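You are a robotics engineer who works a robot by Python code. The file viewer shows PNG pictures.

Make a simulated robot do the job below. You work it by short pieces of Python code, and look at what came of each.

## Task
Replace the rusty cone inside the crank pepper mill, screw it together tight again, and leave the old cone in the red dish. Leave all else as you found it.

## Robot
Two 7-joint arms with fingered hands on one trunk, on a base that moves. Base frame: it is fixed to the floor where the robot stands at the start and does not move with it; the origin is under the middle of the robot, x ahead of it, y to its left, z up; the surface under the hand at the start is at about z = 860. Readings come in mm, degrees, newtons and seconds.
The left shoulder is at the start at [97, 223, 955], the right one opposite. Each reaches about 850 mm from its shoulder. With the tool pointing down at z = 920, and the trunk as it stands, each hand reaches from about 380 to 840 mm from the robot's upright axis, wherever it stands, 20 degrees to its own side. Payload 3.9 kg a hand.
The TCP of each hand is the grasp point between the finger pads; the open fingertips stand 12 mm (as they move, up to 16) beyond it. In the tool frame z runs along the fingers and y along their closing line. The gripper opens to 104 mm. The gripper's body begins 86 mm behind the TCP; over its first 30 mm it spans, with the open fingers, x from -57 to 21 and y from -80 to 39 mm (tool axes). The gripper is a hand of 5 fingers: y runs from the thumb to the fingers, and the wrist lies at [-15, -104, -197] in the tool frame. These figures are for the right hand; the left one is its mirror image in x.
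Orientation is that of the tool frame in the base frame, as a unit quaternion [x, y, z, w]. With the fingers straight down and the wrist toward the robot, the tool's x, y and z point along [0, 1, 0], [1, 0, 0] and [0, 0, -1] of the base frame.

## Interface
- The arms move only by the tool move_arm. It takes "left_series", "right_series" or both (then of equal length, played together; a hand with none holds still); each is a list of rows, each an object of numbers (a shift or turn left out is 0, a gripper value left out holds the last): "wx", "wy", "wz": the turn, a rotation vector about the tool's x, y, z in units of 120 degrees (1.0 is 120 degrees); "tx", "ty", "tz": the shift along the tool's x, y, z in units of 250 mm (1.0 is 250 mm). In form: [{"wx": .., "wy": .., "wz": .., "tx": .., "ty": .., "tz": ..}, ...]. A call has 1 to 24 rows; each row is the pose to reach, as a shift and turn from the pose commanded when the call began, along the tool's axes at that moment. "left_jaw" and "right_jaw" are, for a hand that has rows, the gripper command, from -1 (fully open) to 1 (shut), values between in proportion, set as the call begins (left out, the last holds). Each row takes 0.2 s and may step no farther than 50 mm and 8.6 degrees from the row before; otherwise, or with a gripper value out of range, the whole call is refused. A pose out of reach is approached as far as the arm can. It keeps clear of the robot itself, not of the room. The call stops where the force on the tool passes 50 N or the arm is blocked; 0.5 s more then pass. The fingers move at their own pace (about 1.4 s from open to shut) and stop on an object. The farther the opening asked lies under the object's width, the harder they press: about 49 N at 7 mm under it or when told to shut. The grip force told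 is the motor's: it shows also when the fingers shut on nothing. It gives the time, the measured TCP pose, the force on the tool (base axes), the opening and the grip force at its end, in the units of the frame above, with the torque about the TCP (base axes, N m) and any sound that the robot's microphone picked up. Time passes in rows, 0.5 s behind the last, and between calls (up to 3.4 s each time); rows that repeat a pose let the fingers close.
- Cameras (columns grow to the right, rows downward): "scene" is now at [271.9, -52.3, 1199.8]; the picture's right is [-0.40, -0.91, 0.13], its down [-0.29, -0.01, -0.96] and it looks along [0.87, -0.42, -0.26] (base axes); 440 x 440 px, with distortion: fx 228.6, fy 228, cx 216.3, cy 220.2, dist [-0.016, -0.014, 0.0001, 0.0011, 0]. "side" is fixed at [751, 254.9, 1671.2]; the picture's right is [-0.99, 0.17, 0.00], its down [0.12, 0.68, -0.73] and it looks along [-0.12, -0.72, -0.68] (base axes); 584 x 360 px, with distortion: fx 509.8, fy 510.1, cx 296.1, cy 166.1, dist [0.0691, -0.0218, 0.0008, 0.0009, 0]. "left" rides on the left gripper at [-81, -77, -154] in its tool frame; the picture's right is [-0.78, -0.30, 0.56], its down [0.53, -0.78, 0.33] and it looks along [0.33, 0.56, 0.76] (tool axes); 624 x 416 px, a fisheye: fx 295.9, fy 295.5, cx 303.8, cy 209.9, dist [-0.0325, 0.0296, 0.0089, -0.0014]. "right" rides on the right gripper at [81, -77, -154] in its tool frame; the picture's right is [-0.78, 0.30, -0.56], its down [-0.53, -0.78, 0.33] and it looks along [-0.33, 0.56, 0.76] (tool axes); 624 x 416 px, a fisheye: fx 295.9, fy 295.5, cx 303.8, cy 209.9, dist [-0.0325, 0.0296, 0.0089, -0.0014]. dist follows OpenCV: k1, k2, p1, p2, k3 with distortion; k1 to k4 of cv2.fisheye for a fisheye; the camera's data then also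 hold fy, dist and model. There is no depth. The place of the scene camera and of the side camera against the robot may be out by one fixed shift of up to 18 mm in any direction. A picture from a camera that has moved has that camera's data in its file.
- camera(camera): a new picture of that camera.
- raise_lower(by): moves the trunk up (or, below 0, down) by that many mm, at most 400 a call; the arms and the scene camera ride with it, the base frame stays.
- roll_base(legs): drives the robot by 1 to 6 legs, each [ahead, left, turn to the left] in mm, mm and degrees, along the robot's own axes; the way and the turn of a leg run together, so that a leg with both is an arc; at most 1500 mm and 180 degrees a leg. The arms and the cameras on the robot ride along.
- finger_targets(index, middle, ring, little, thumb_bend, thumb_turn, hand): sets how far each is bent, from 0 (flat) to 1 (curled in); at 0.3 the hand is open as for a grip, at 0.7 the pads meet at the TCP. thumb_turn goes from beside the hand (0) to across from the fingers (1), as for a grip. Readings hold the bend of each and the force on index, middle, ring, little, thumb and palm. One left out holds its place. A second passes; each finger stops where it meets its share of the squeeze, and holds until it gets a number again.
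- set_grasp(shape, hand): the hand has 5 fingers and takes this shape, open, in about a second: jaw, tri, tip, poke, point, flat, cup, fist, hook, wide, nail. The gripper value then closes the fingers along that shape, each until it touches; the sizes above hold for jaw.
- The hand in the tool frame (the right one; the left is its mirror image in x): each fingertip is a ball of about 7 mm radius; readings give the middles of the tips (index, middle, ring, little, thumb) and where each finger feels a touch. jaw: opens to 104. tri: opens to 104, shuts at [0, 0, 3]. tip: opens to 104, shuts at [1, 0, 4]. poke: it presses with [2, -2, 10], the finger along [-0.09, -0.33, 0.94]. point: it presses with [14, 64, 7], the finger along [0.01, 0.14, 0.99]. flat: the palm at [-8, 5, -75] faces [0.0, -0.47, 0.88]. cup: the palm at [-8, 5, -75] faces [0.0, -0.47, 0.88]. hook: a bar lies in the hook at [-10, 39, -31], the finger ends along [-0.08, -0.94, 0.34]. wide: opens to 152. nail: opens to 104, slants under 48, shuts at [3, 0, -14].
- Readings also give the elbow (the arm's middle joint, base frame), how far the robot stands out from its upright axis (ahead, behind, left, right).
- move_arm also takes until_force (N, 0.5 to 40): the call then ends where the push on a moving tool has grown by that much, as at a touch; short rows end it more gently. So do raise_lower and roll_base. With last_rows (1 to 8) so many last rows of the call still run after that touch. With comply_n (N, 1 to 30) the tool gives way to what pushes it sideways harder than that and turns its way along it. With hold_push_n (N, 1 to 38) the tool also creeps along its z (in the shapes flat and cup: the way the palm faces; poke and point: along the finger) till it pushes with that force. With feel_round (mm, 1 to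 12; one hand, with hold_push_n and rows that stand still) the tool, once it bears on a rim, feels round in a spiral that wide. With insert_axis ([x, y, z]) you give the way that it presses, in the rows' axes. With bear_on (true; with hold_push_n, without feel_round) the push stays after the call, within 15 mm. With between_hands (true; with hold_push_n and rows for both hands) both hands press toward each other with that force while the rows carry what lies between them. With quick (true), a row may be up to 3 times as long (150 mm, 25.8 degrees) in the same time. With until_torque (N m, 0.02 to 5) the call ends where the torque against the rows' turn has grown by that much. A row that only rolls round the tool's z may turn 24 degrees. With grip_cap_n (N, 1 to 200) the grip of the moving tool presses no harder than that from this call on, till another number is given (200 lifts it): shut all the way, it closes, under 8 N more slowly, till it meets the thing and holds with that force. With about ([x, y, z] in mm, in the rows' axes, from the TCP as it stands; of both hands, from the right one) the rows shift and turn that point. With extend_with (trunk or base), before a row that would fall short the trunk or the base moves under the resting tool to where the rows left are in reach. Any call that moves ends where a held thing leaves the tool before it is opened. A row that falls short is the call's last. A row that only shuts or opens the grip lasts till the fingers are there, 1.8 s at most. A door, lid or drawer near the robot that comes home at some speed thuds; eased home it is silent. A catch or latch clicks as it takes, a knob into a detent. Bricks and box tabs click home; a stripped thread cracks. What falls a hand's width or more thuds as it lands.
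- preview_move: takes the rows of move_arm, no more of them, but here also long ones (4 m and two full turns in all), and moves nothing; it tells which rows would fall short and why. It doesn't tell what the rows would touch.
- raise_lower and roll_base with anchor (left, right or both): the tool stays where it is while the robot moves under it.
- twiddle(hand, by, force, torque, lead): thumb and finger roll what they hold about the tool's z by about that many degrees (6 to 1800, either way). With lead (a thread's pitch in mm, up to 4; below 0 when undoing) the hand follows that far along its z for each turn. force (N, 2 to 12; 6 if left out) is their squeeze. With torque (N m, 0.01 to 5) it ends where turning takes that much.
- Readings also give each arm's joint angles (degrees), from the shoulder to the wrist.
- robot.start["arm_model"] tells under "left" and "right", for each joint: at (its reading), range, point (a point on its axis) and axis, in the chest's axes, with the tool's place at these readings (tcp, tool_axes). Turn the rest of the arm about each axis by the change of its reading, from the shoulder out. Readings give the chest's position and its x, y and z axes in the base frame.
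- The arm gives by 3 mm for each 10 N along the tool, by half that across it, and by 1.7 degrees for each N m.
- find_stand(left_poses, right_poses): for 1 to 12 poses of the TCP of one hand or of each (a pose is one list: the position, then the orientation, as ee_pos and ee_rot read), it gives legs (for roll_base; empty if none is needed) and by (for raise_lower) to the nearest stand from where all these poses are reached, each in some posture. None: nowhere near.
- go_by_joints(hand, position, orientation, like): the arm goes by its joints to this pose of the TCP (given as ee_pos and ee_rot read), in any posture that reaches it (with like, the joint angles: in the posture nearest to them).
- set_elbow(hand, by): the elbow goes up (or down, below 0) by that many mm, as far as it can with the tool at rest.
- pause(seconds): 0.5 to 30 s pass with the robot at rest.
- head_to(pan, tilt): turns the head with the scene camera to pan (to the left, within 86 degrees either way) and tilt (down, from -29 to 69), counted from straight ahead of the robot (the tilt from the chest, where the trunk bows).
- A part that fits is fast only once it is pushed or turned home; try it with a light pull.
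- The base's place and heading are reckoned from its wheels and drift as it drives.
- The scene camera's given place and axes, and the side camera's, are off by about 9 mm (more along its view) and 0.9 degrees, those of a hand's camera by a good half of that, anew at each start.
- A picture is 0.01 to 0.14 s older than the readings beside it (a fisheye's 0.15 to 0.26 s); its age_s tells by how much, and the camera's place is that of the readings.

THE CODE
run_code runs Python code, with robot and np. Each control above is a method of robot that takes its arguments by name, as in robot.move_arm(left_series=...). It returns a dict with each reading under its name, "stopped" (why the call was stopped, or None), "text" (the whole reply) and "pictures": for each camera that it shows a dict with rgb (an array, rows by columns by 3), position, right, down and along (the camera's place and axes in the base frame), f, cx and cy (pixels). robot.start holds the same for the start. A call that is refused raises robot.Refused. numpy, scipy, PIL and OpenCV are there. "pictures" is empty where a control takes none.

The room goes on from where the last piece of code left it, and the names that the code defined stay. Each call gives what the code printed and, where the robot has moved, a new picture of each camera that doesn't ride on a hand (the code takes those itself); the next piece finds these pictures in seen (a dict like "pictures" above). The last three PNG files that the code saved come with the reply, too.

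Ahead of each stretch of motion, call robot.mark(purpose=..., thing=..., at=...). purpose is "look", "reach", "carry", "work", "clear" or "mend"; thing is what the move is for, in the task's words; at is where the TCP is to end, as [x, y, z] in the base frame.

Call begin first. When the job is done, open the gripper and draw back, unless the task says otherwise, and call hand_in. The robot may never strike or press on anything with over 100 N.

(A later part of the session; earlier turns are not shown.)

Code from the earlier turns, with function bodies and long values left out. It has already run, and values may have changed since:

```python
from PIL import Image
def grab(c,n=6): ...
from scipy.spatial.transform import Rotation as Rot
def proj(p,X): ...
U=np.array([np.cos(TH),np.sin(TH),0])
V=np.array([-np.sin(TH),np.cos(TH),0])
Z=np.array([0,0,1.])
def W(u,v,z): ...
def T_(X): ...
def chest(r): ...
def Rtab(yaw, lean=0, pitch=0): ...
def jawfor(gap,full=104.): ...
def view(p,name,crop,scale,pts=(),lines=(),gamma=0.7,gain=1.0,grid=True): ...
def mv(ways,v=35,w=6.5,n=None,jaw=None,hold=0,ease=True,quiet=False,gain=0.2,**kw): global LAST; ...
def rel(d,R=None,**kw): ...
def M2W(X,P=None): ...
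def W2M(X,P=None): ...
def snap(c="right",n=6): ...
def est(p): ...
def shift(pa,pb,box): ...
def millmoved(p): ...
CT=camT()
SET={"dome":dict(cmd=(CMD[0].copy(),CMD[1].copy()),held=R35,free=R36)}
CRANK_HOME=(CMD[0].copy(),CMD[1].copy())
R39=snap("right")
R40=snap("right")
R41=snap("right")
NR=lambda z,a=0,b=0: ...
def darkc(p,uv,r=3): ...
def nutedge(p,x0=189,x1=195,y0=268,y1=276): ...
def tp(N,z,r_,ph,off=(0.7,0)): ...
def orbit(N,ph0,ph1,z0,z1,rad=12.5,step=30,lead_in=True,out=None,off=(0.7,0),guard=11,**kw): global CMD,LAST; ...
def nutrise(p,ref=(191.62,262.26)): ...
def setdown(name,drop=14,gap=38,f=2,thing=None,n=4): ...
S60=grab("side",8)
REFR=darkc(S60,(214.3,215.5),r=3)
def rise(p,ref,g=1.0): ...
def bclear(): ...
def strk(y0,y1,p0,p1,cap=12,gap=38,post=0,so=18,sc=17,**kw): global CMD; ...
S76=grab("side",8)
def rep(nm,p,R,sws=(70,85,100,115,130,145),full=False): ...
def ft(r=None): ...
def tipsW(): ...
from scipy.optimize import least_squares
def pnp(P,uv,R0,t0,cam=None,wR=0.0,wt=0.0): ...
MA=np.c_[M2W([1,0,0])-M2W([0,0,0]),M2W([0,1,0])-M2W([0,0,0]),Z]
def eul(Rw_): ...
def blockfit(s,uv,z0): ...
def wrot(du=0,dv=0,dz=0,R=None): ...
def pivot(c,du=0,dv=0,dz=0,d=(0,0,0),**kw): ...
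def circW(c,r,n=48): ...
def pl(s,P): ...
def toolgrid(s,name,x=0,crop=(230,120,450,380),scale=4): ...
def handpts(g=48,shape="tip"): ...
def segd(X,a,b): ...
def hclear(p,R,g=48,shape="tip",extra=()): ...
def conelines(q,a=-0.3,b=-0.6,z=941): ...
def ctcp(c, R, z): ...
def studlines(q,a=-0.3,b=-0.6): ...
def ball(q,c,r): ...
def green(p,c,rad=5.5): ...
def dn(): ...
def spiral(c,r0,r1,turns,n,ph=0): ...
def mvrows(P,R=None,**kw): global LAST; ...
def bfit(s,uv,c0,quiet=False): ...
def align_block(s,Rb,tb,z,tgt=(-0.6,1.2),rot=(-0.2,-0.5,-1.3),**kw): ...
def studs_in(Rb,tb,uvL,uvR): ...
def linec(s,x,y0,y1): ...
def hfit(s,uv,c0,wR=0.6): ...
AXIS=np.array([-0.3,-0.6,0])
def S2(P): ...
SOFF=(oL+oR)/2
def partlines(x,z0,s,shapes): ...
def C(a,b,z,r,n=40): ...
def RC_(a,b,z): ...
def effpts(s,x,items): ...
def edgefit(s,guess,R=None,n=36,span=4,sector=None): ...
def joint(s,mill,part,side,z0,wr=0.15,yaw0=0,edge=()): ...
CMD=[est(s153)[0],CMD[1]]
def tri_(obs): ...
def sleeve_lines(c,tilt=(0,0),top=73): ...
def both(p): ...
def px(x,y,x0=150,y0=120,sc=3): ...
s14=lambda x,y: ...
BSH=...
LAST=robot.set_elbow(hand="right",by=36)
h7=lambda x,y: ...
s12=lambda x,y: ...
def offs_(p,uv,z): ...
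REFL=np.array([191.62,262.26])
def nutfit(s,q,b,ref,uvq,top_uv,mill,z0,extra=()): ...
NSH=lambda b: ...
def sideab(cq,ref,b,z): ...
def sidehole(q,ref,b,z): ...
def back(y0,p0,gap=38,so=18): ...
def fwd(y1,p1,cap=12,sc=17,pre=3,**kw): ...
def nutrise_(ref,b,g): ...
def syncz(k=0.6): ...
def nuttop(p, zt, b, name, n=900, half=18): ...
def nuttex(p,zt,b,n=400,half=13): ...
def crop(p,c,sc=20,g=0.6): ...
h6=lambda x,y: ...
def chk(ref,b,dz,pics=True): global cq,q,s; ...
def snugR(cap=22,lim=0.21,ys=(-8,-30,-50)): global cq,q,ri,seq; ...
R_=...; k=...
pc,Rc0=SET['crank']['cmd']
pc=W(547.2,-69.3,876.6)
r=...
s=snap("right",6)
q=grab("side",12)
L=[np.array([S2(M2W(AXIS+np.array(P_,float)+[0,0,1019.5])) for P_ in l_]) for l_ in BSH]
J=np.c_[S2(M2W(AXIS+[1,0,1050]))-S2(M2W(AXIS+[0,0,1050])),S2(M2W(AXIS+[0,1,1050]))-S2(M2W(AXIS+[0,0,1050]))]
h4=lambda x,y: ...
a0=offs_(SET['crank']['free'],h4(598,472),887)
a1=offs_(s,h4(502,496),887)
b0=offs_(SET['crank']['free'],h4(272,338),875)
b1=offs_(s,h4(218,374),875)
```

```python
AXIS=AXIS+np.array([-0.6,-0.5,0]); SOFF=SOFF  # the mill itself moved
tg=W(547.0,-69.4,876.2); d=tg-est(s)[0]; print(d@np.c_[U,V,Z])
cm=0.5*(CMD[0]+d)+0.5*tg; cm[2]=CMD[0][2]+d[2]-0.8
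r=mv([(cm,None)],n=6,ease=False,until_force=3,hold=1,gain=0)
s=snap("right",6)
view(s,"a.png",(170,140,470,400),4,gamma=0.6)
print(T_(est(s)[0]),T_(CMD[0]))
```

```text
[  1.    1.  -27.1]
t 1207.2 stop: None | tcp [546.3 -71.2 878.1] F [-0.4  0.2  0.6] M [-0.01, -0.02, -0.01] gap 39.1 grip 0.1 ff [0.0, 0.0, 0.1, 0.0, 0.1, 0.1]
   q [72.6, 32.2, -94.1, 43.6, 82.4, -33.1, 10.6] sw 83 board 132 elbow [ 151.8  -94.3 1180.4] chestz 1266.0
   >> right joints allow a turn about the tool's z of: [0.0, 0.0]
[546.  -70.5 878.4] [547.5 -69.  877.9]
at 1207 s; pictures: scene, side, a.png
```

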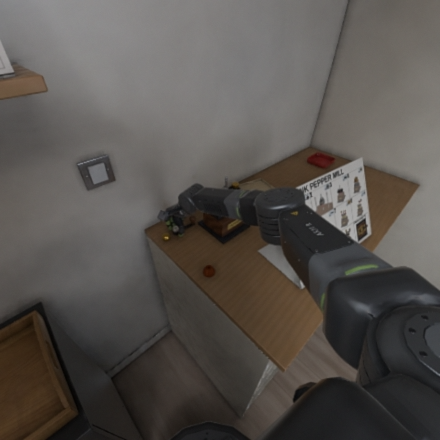

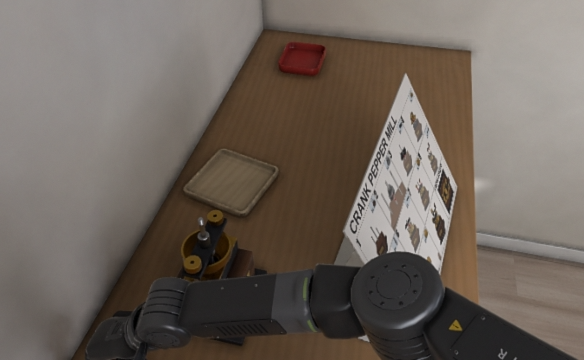

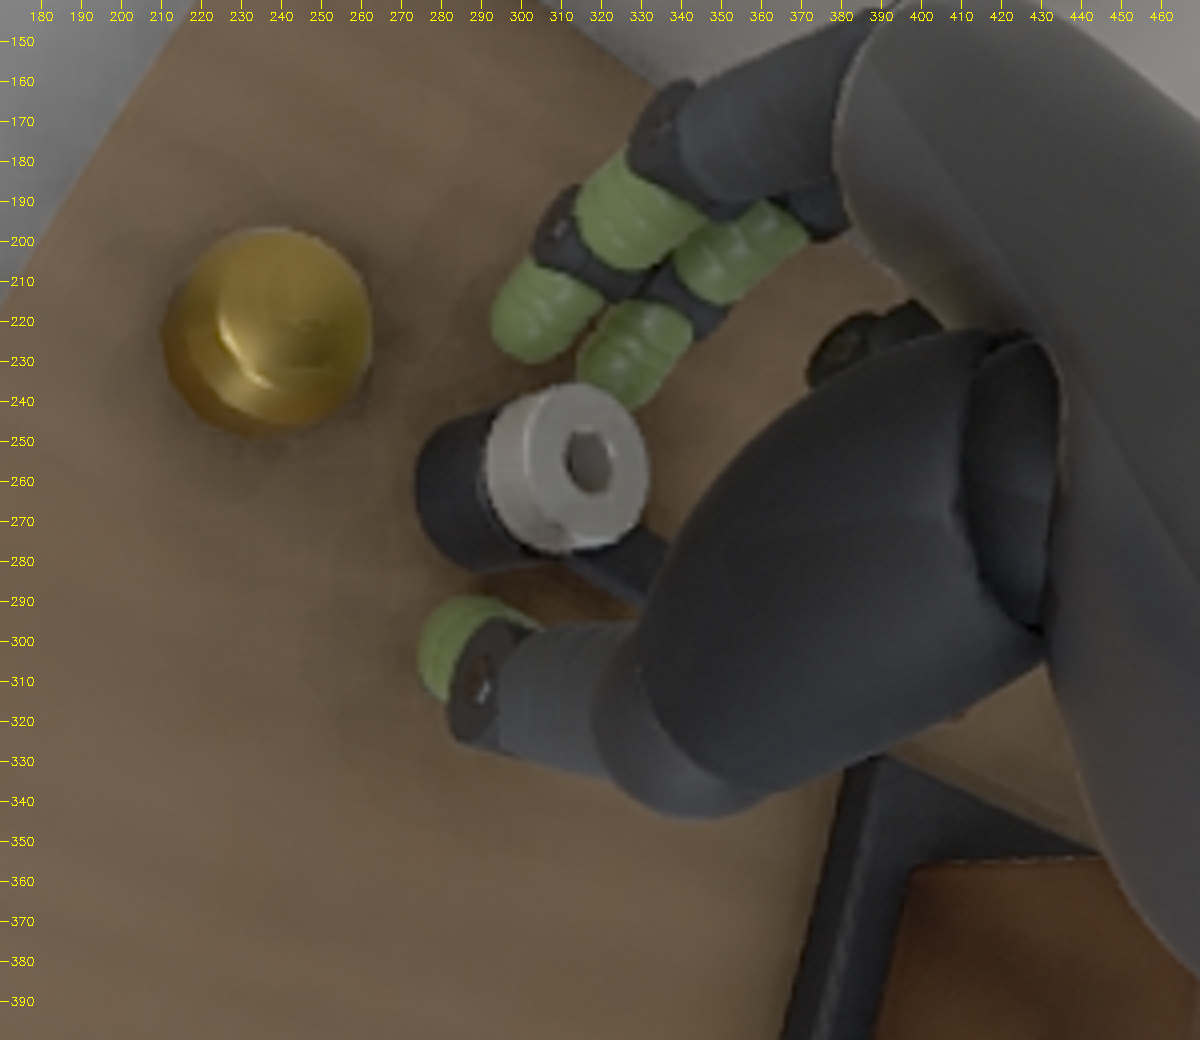

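```python
r=rel(V*0.9+U*0.2-Z*2.0,n=2,ease=False,quiet=True)
r=rel([0,0,0],n=1,ease=False,hold=8,jaw=1,grip_cap_n=24)
print(LAST["right_fingertips"])
s=snap("right",6)
view(s,"a.png",(170,140,470,400),4,gamma=0.6)
print(T_(est(s)[0]),T_(CMD[0]))
```

```text
t 1210.6 stop: None | tcp [546.  -67.8 874.8] F [ 0.4 -0.4  0.3] M [-0.02, -0.04, 0.03] gap 15.1 grip 16.5 ff [9.1, 6.8, 0.0, 0.0, 15.8, 0.0]
   q [72.3, 31.8, -94.0, 43.2, 82.3, -32.9, 10.5] sw 83 board 134 elbow [ 154.1  -90.6 1176.7] chestz 1266.0
   >> right_touch: [[6.6, 9.3, 4.5], [-7.2, 11.6, 3.0], -, -, [-0.4, -13.2, 2.7]]
   >> right joints allow a turn about the tool's z of: [0.0, 0.0]
[[7.9, 11.9, 4.1], [-9.7, 15.0, 4.5], [-25.1, -5.5, -65.0], [-37.4, -6.2, -70.2], [-0.6, -18.1, 2.4]]
[545.4 -67.7 874.9] [547.7 -68.1 875.9]
at 1211 s; pictures: scene, side, a.png
```

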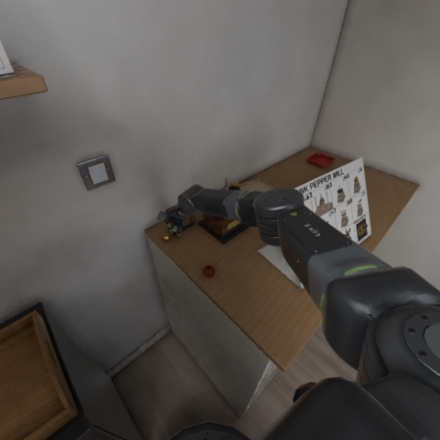

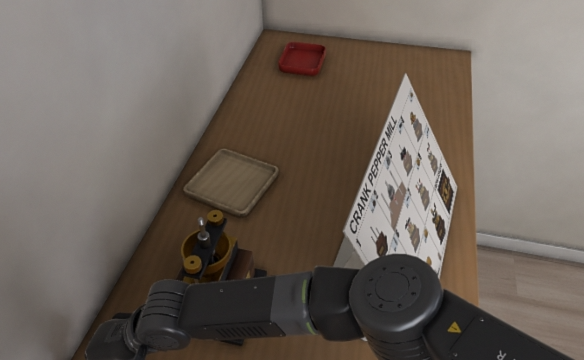

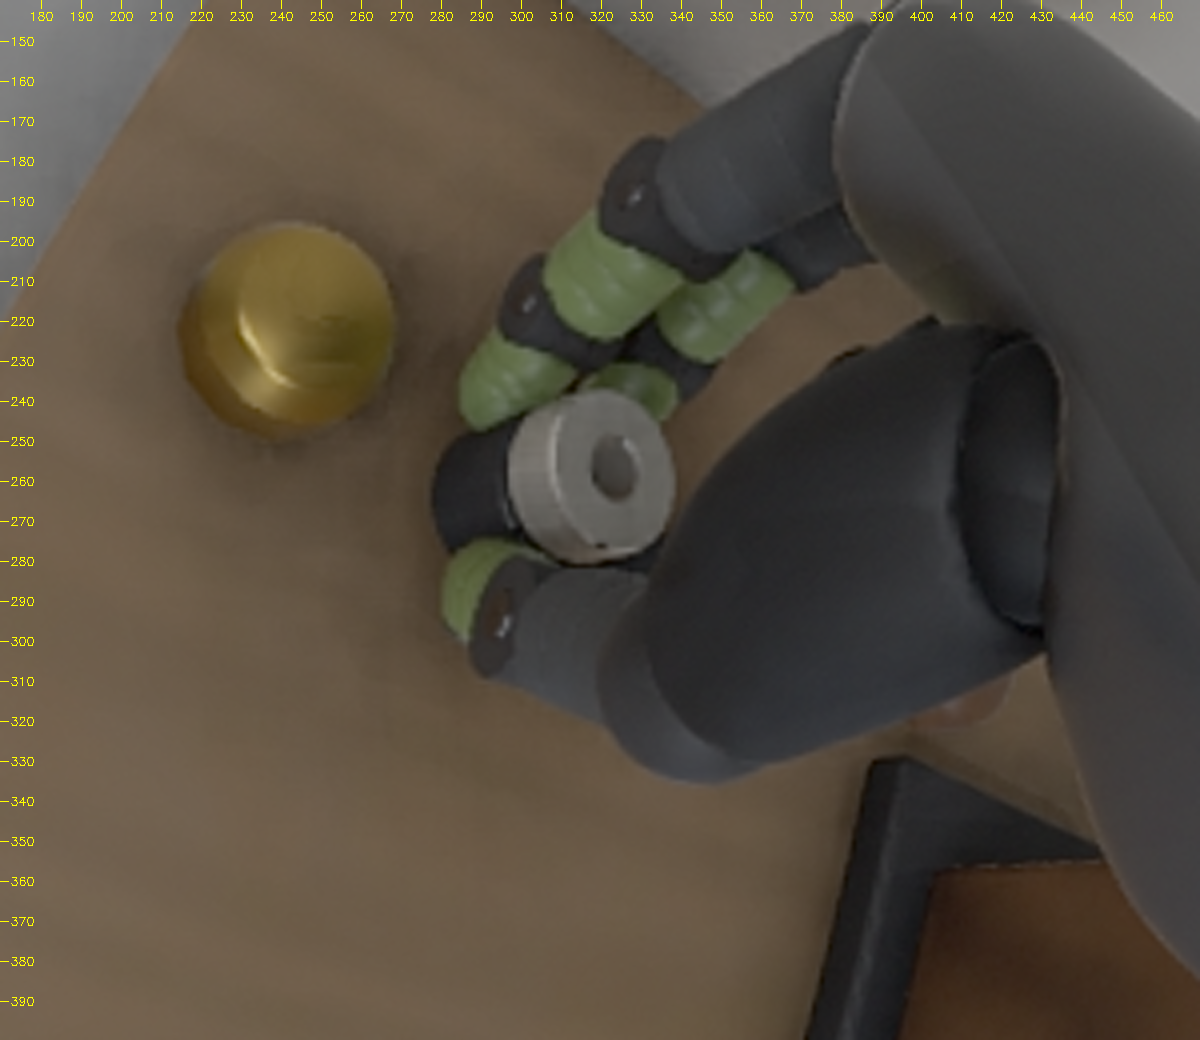

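```python
robot.mark(purpose="carry",thing="crank with washer",at=M2W([0,0,1057]).tolist())
r=mv([(CMD[0]+Z*0.3,None),(CMD[0]+Z*16,None)],n=7,ease=True,hold=1,gain=0)
print(LAST["right_fingertips"])
s=snap("right",6)
view(s,"a.png",(170,140,470,400),4,gamma=0.6)
view(R41,"b.png",(170,140,470,400),4,gamma=0.6)
```

```text
t 1212.3 stop: None | tcp [545.7 -71.1 891. ] F [ 0.4 -0.2 -1.1] M [0.05, -0.02, -0.04] gap 13.3 grip 24.0 ff [13.9, 13.6, 0.1, 0.1, 22.8, 0.1]
   q [73.9, 33.2, -93.9, 45.8, 81.3, -34.6, 12.0] sw 83 board 130 elbow [ 148.8  -97.8 1187.5] chestz 1266.0
   >> right_touch: [[6.9, 8.4, 4.0], [-7.0, 10.7, 2.4], -, -, [0.1, -12.6, 3.4]]
   >> right joints allow a turn about the tool's z of: [70.0, 0.0]
[[7.9, 11.9, 4.1], [-9.0, 15.4, 4.3], [-25.5, -3.9, -66.6], [-36.9, -5.2, -70.5], [-0.8, -17.9, 2.8]]
at 1212 s; pictures: scene, side, a.png, b.png
```

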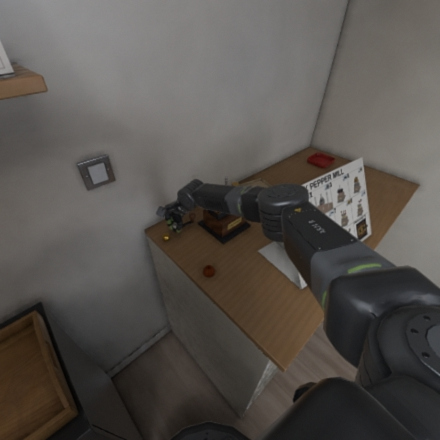

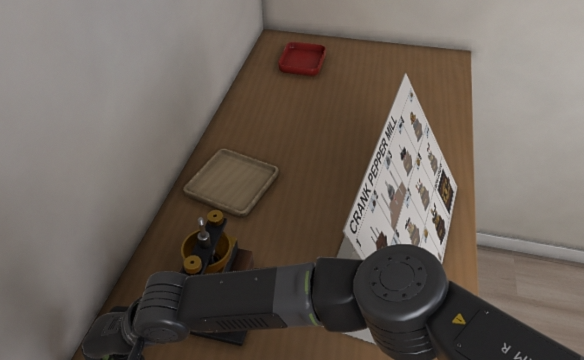

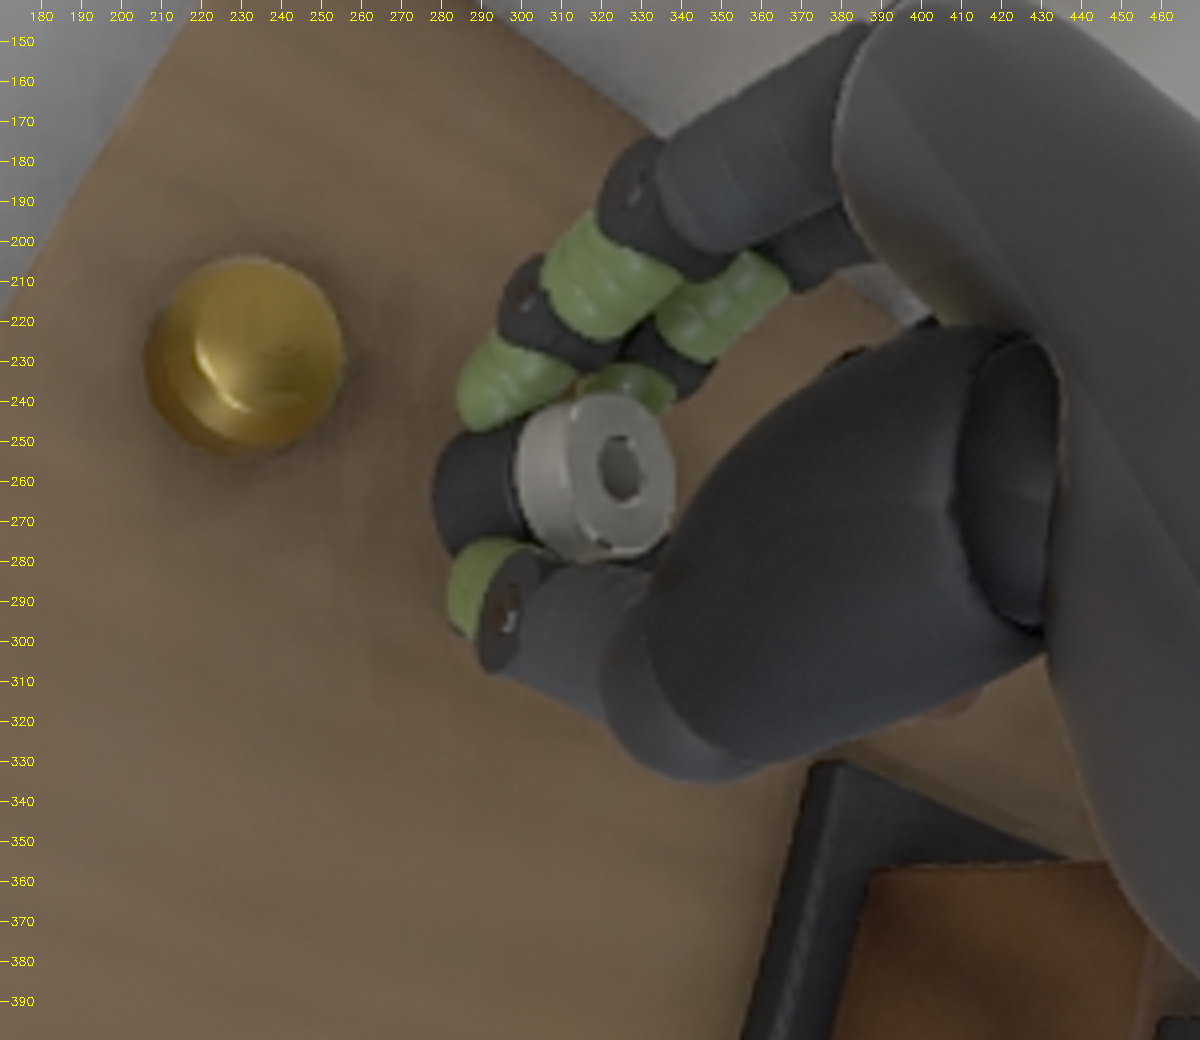

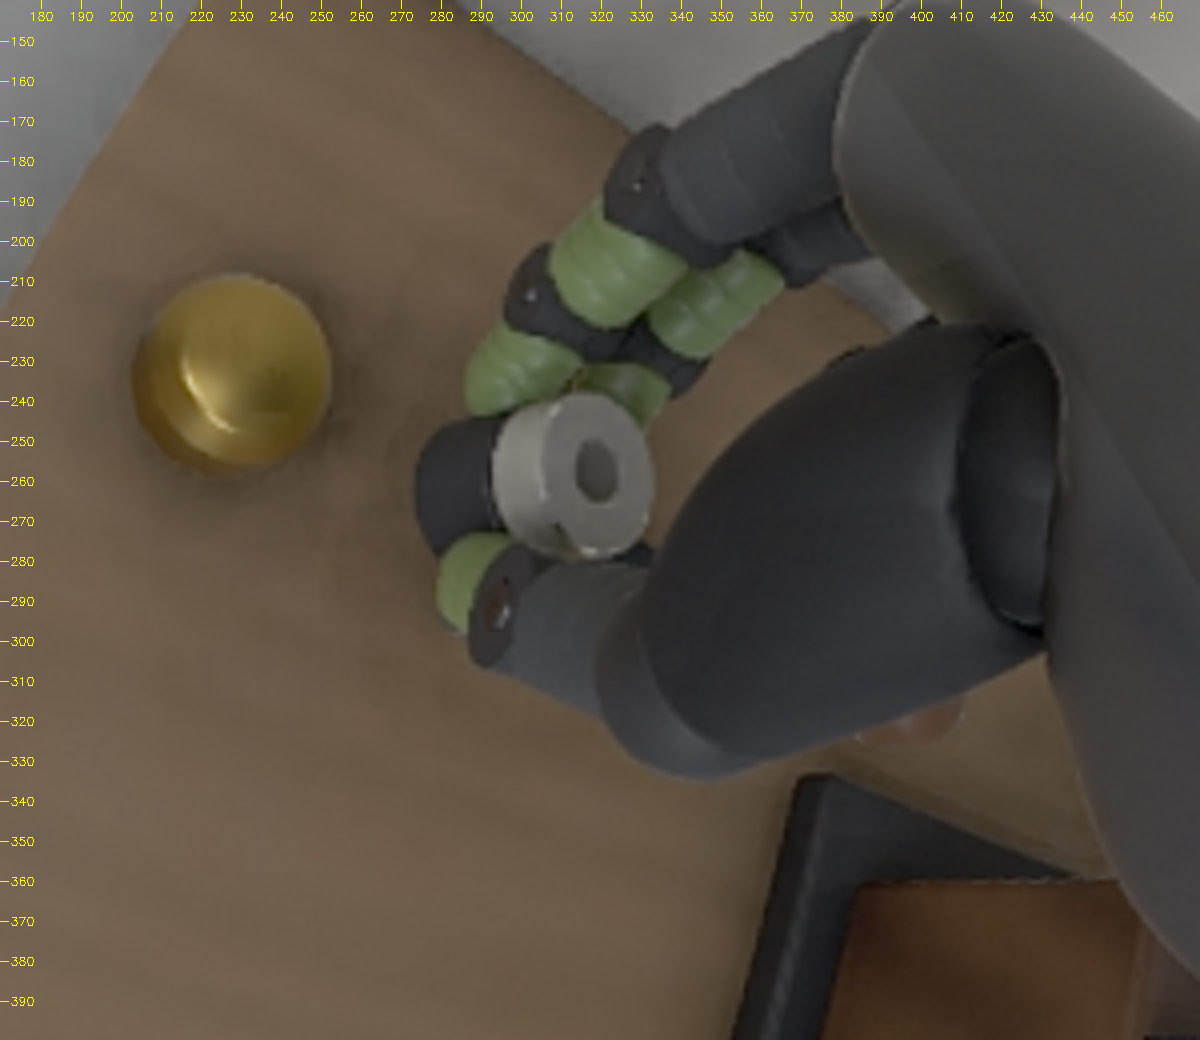

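```python
s=snap("right",12)
view(s,"a.png",(270,228,345,292),15,gamma=0.7)
view(R39,"b.png",(270,228,345,292),15,gamma=0.7)
view(R40,"c.png",(270,228,345,292),15,gamma=0.7)
```

```text
at 1212 s; pictures: a.png, b.png, c.png
```

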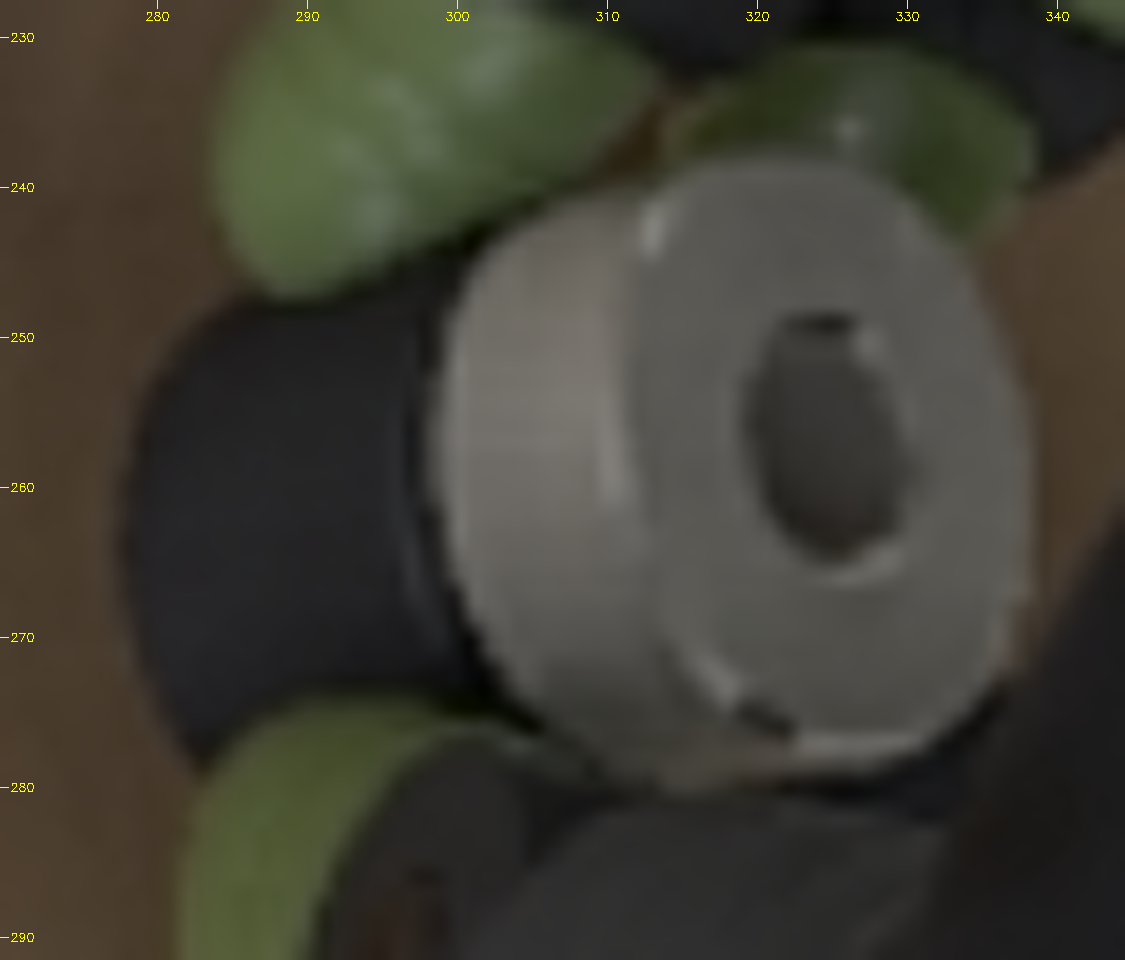

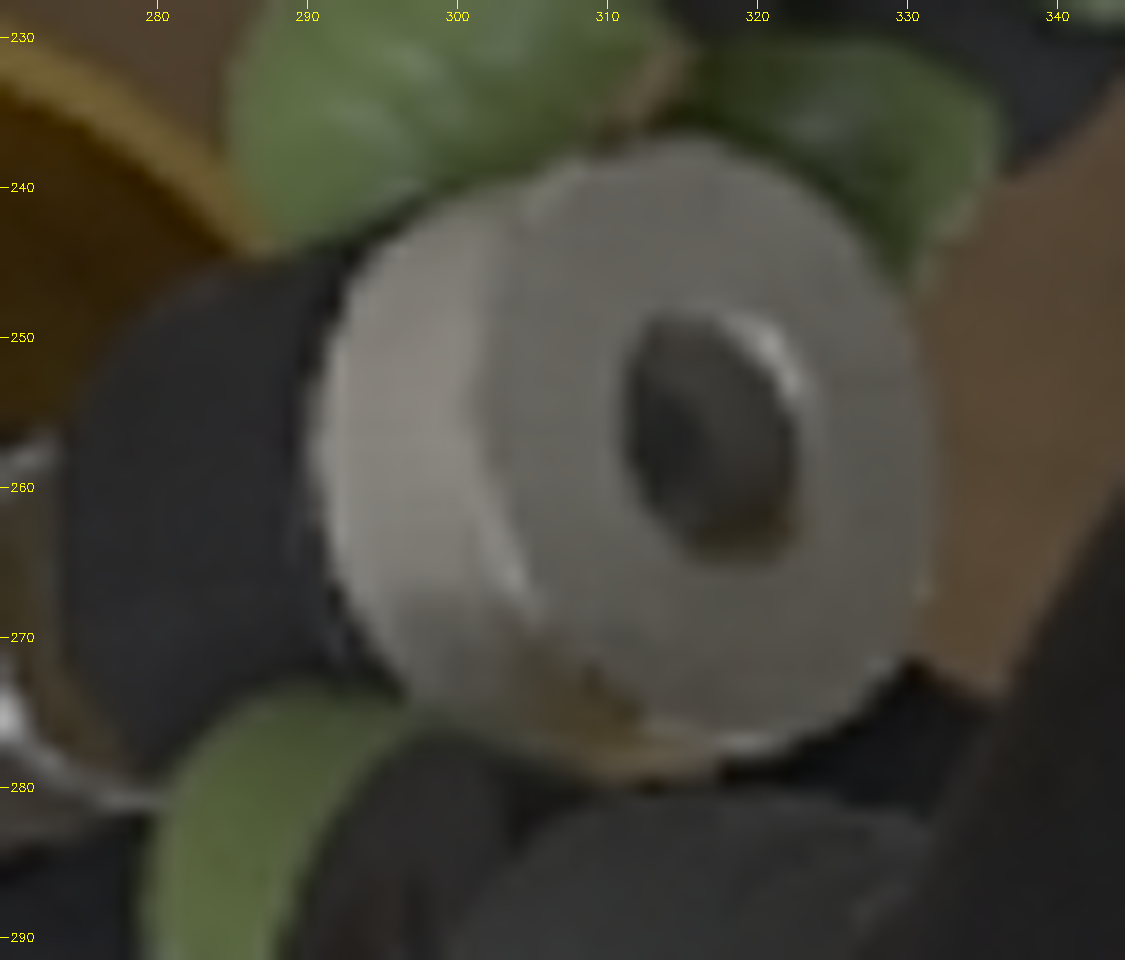

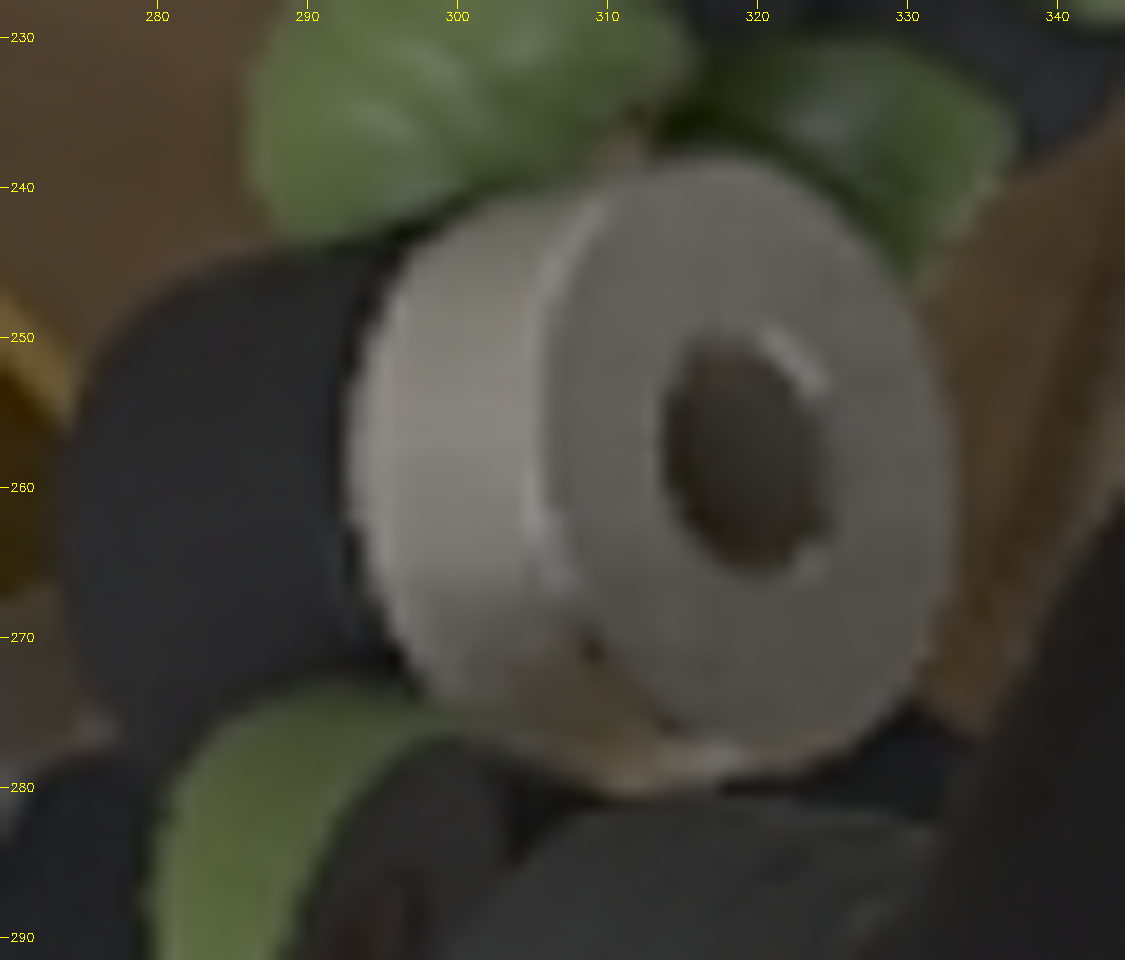

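```python
h15=lambda P:np.array([px(x,y,270,228,15) for x,y in P])
def circ_dist(uvs,c,Rm,r,z):
    t=np.linspace(0,2*np.pi,361); Pc=c+(np.c_[r*np.cos(t),r*np.sin(t),np.full_like(t,z)])@Rm.T; w=proj(CT,Pc); cen=proj(CT,c+Rm@np.array([0,0,z])); out=[]
    for uv in uvs:
        d=np.linalg.norm(w-uv,axis=1); i=int(np.argmin(d[:-1])); j=(i+1)%360; tn=w[j]-w[i-1 if i else 359]; tn/=np.linalg.norm(tn); n_=np.array([tn[1],-tn[0]]); n_*=np.sign(n_@(w[i]-cen)); out.append((uv-w[i])@n_)
    return np.array(out)
DAT={"now":dict(top=[(790,155),(880,180),(960,265),(1010,370),(1035,480),(1025,600),(985,700),(920,748),(840,752),(735,700),(665,620),(625,500),(615,400),(625,300),(655,215),(715,168)],c=(828,442),wb=[(432,440),(445,330),(490,250),(450,580),(490,670)],hb=[(118,520),(135,410),(185,330),(128,620),(165,720)]),
"R39":dict(top=[(690,138),(780,165),(870,250),(920,350),(938,480),(928,600),(880,680),(800,738),(730,748),(640,725),(560,650),(505,560),(475,420),(480,300),(520,215),(590,160)],c=(710,438),wb=[(308,440),(330,330),(385,245),(325,560),(370,660)],hb=[(55,520),(75,400),(140,305),(70,640),(120,740)]),
"R40":dict(top=[(710,155),(800,180),(880,255),(935,370),(958,500),(945,620),(900,705),(820,765),(750,775),(670,735),(590,650),(545,530),(535,400),(555,280),(610,200)],c=(745,455),wb=[(345,470),(365,350),(420,255),(365,590),(415,690)],hb=[(55,520),(75,410),(140,310),(65,630),(100,710)])}
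def cres(D,x,dims,zprior):
    Rw_,hw,Rh_,hh_=dims; c=x[:3]; Rm=Rot.from_rotvec([x[3],x[4],0],degrees=True).as_matrix()
    return np.r_[circ_dist(h15(D["top"]),c,Rm,Rw_,0),proj(CT,c)-h15([D["c"]])[0],circ_dist(h15(D["wb"]),c,Rm,Rw_,hw),circ_dist(h15(D["hb"]),c,Rm,Rh_,hw+hh_),(c[2]-zprior)*0.3]
ks=list(DAT)
def f(x): return np.r_[np.concatenate([cres(DAT[k],x[5*i:5*i+5],x[-4:],zp) for i,(k,zp) in enumerate(zip(ks,(-13,-11.8,-11.8)))]),(x[-4:]-[12,9.7,12,17.8])*[0.5,0.5,0.5,0.5]]
o=least_squares(f,np.r_[[-2,-1,-12,0,0]*3,12,9.7,12,17.8],diff_step=1e-3,x_scale=1.0); print(np.abs(o.fun).max(),o.fun.std())
for i,k in enumerate(ks): print(k,o.x[5*i:5*i+5].round(1))
print(o.x[-4:].round(1)); CDIM=o.x[-4:]
```

```text
0.6247318042539405 0.22507151399200725
now [ -5.1   1.2 -13.9   3.5   9.8]
R39 [ -1.6   0.4 -11.3   0.1   4.8]
R40 [ -3.3   0.2 -11.5   1.2   9.9]
[11.9  9.9 12.4 17.7]
at 1212 s; pictures: none, as the robot has not moved
```

```python
xc=o.x[:5].copy()
def crankpose(xc,zb,yaw=0.7,ab=(0,0)):
    Rm=Rot.from_rotvec([xc[3],xc[4],0],degrees=True).as_matrix(); R_=Rtab(yaw)@Rm.T; hb=xc[:3]+Rm@np.array([0,0,CDIM[1]+CDIM[3]])
    return M2W(AXIS+[ab[0],ab[1],zb])-R_@hb,R_
pk,Rk=crankpose(xc,1087); print(W2M(pk),AXIS)
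cp,cR=chest(LAST); rep("hover",pk,Rk,sws=(80,90,100,110)); rep("seat",pk-Z*45,Rk,sws=(80,90,100,110))
r=mv([(W(546,-70,960),Rot.from_rotvec(0.6*Rot.from_matrix(Rk@CMD[1].T).as_rotvec()).as_matrix()@CMD[1]),(W(540,-78,1075),Rk),(W(505,-150,1122),Rk),(pk+Z*16+V*14+U*6,Rk),(pk,Rk)],v=26,hold=2)
s=snap("right",12); q=grab("side",12)
view(s,"a.png",(240,215,360,310),9,gamma=0.6)
view(q,"b.png",(170,160,240,250),12,gamma=0.55)
print(W2M(est(s)[0]),W2M(CMD[0]))
```

```text
[  -1.2    1.6 1100. ] [-0.9 -1.1  0. ]
hover          546  | 161/ 36(j3) | 151/ 54(j3) | 141/ 57(j6) | 129/ 52(j6) 
seat           546  | 122/ 41(j3) | 114/ 59(j3) | 104/ 61(j6) |  95/ 56(j6) 
t 1216.4 stop: None | tcp [ 456.7 -235.4 1098.4] F [-1.4 -0.6 -0.5] M [0.01, -0.03, 0.0] gap 13.3 grip 24.3 ff [15.5, 12.8, 0.1, 0.0, 23.5, 0.0]
   q [97.1, 62.3, -96.2, 69.7, 82.8, -50.5, 1.0] sw 88 board 153 elbow [  36.  -205.5 1282.4] chestz 1264.2
   >> right_touch: [[6.2, 8.7, 4.9], [-6.1, 10.4, 2.9], -, -, [0.6, -13.7, 3.0]]
   >> right joints allow a turn about the tool's z of: [120.0, -50.0]
[  -5.3    2.6 1098.1] [  -1.9    1.8 1099.7]
at 1216 s; pictures: scene, side, a.png, b.png
```

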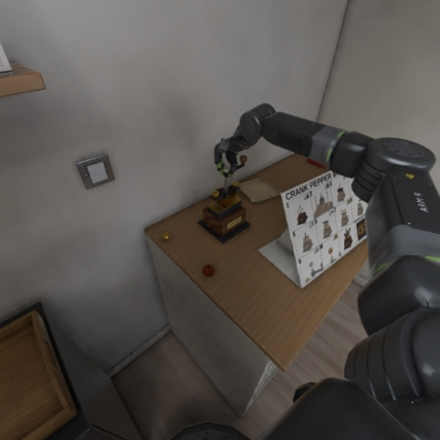

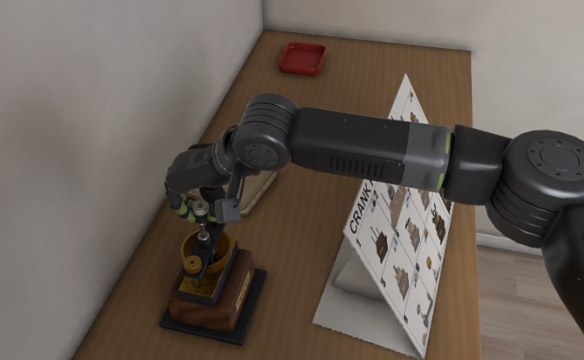

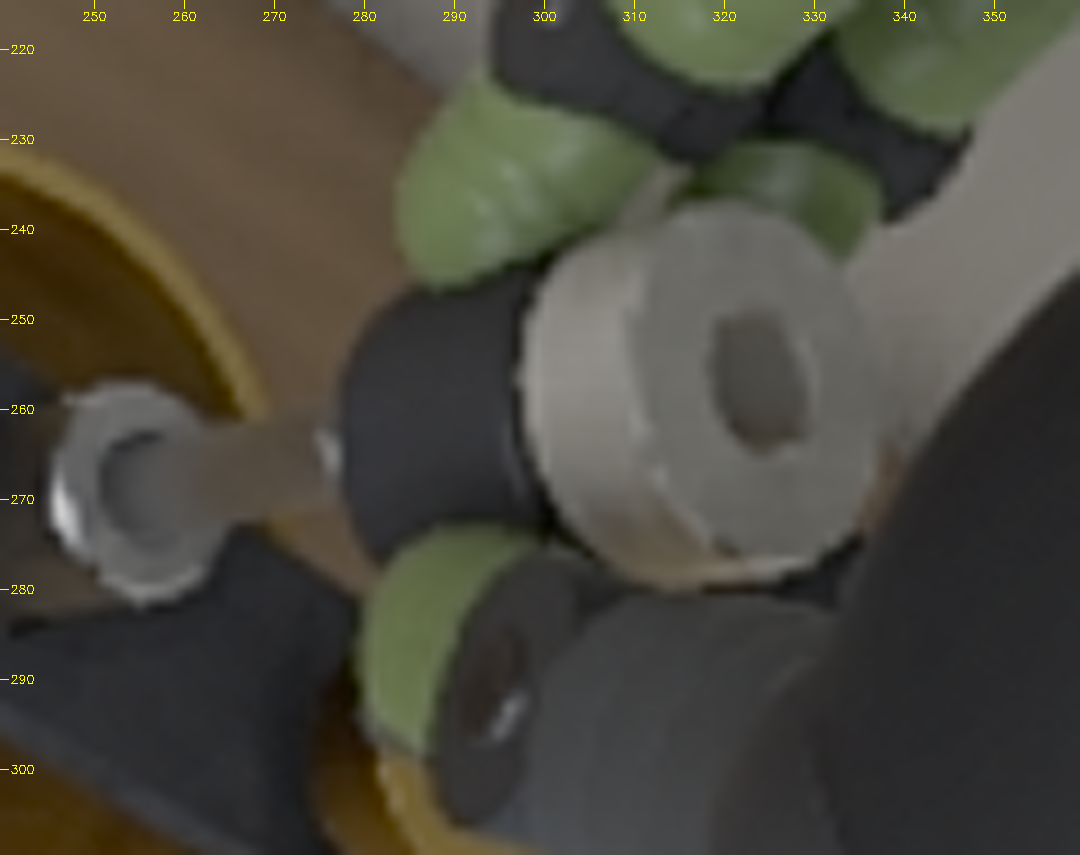

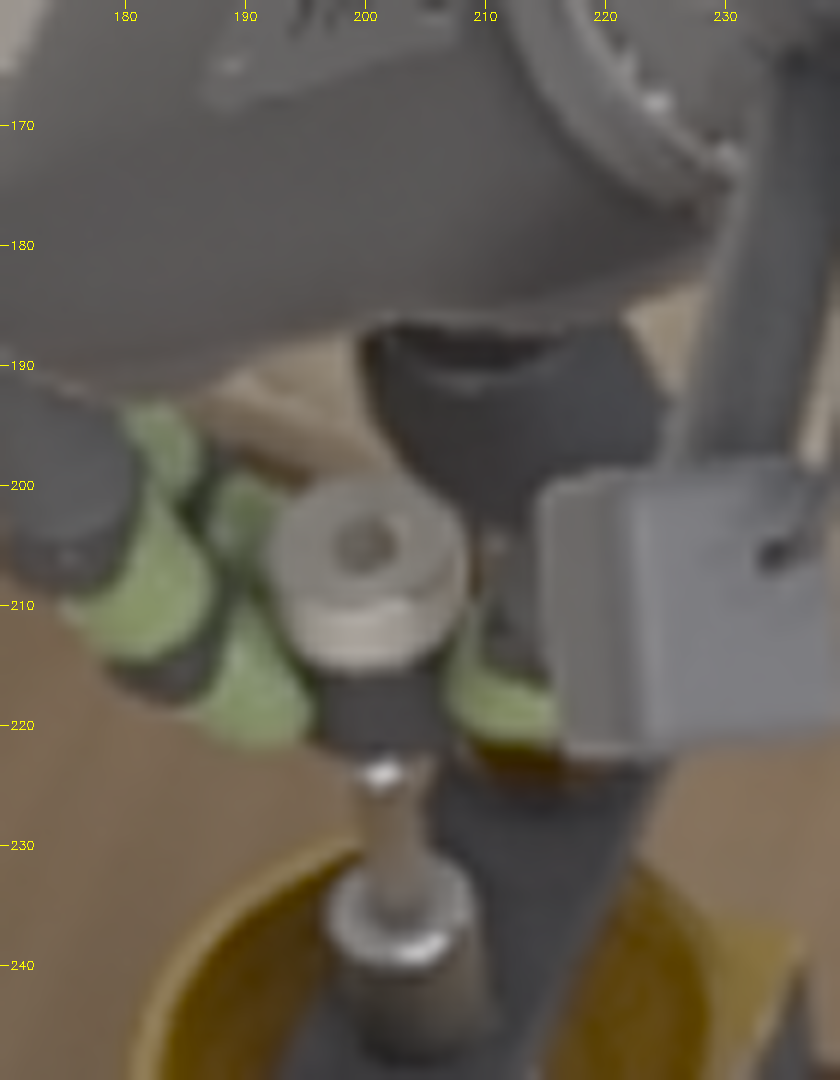

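```python
def crankfit(s,D,org,sc,mill,medge,side,z0):
    p_,R_=est(s); H=lambda P:np.array([px(x,y,org[0],org[1],sc) for x,y in P]); Rw_,hw,Rh_,hh_=CDIM
    def parts(x):
        Rc=Rot.from_rotvec(x[3:6],degrees=True).as_matrix()@R_; pc=p_+x[:3]
        Rp=MA@Rot.from_rotvec([x[9],x[10],0],degrees=True).as_matrix()@np.diag([1,-1,-1.]); cw=M2W(AXIS+[x[6],x[7],z0+x[8]])
        return Rc,pc,Rp,cw
    def f(x):
        Rc,pc,Rp,cw=parts(x); c=(cw-pc)@Rc; Rm=Rc.T@Rp
        r=[circ_dist(H(D["top"]),c,Rm,Rw_,0)/0.4,(proj(CT,c)-H([D["c"]])[0])/0.3,circ_dist(H(D["wb"]),c,Rm,Rw_,hw)/0.4,circ_dist(H(D["hb"]),c,Rm,Rh_,hw+hh_)/0.4]
        r+=[(proj(CT,(M2W(AXIS+np.array(P,float))-pc)@Rc)-H([uv])[0])/0.4 for P,uv in mill]
        for uv in medge:
            A=proj(CT,(M2W(AXIS+[0,0,1050])-pc)@Rc); B=proj(CT,(M2W(AXIS+[0,0,1075])-pc)@Rc); t=(B-A)/np.linalg.norm(B-A); r.append([np.array([t[1],-t[0]])@(H([uv])[0]-A)/0.4])
        r+=[(S2(cw)-side)/0.25]
        return np.r_[np.concatenate(r),x[:3]/1.3,x[3:6]/0.4,(c[2]+13.9)/1.0]
    o=least_squares(f,np.r_[np.zeros(6),0,0,0,0,0.]+0.01,diff_step=None,x_scale=1.0,jac='3-point'); x=o.x; Rc,pc,Rp,cw=parts(x)
    hb=W2M(cw+Rp@np.array([0,0,hw+hh_]))-AXIS
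    print("max res",np.abs(o.fun).max().round(1),"cam",x[:6].round(1),"washer top",(x[6:9]+[0,0,z0]).round(2),"rot",x[9:].round(1),"hub bottom",hb.round(2)); return x,hb
D=dict(top=[(715,200),(780,212),(835,265),(870,340),(882,420),(872,500),(830,560),(770,575),(720,548),(665,490),(636,400),(628,320),(640,250),(670,215)],c=(760,383),wb=[(522,370),(530,305),(560,255),(530,450),(555,520),(600,570)],hb=[(338,430),(348,360),(385,310),(345,500),(370,550)])
cq=darkc(q,(200,205),r=4); print(cq,S2(M2W(AXIS+[0,0,1080])),S2(M2W(AXIS+[0,0,1041])))
x,hb=crankfit(s,D,(240,215),9,[((0,0,1041),(143,492))],[(228,470),(315,459)],cq,1112)
```

```text
[200.  204.9] [200.1 218.5] [203.2 235. ]
max res 2.1 cam [-0.5 -0.2  0.2 -0.1  0.2  0. ] washer top [  -4.9    1.7 1113.2] rot [-1.3  0. ] hub bottom [  -4.9    1.1 1085.6]
at 1216 s; pictures: none, as the robot has not moved
```

```python
Rn=Rot.from_rotvec(MA@np.array([1.2,0,0]),degrees=True).as_matrix()@CMD[1]
r=mv([(CMD[0]+MA@np.array([3.0,-1.0,-3.0]),Rn)],n=3,ease=False,hold=1,gain=0)
s=snap("right",12); q=grab("side",12)
view(s,"a.png",(240,215,360,310),9,gamma=0.6)
view(q,"b.png",(170,160,240,250),12,gamma=0.55)
print(W2M(est(s)[0]),W2M(CMD[0]),darkc(q,(198,205),r=4),S2(M2W(AXIS+[0,0,1110.5])))
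```

```text
t 1217.3 stop: None | tcp [ 459.4 -236.8 1096.9] F [ 0.6  0.3 -1.2] M [0.05, -0.03, 0.05] gap 13.3 grip 23.5 ff [15.3, 12.8, 0.0, 0.0, 23.5, 0.0]
   q [96.6, 61.7, -95.6, 68.1, 84.5, -50.3, -0.4] sw 88 board 153 elbow [  38.2 -201.8 1282.9] chestz 1264.2
   >> right_touch: [[6.4, 9.0, 5.7], [-6.0, 11.3, 2.6], -, -, [1.2, -12.7, 3.1]]
   >> right joints allow a turn about the tool's z of: [120.0, -50.0]
[  -2.4    1.5 1097.2] [   1.1    0.8 1096.7] [198.6 204.6] [197.5 204.8]
at 1217 s; pictures: scene, side, a.png, b.png
```

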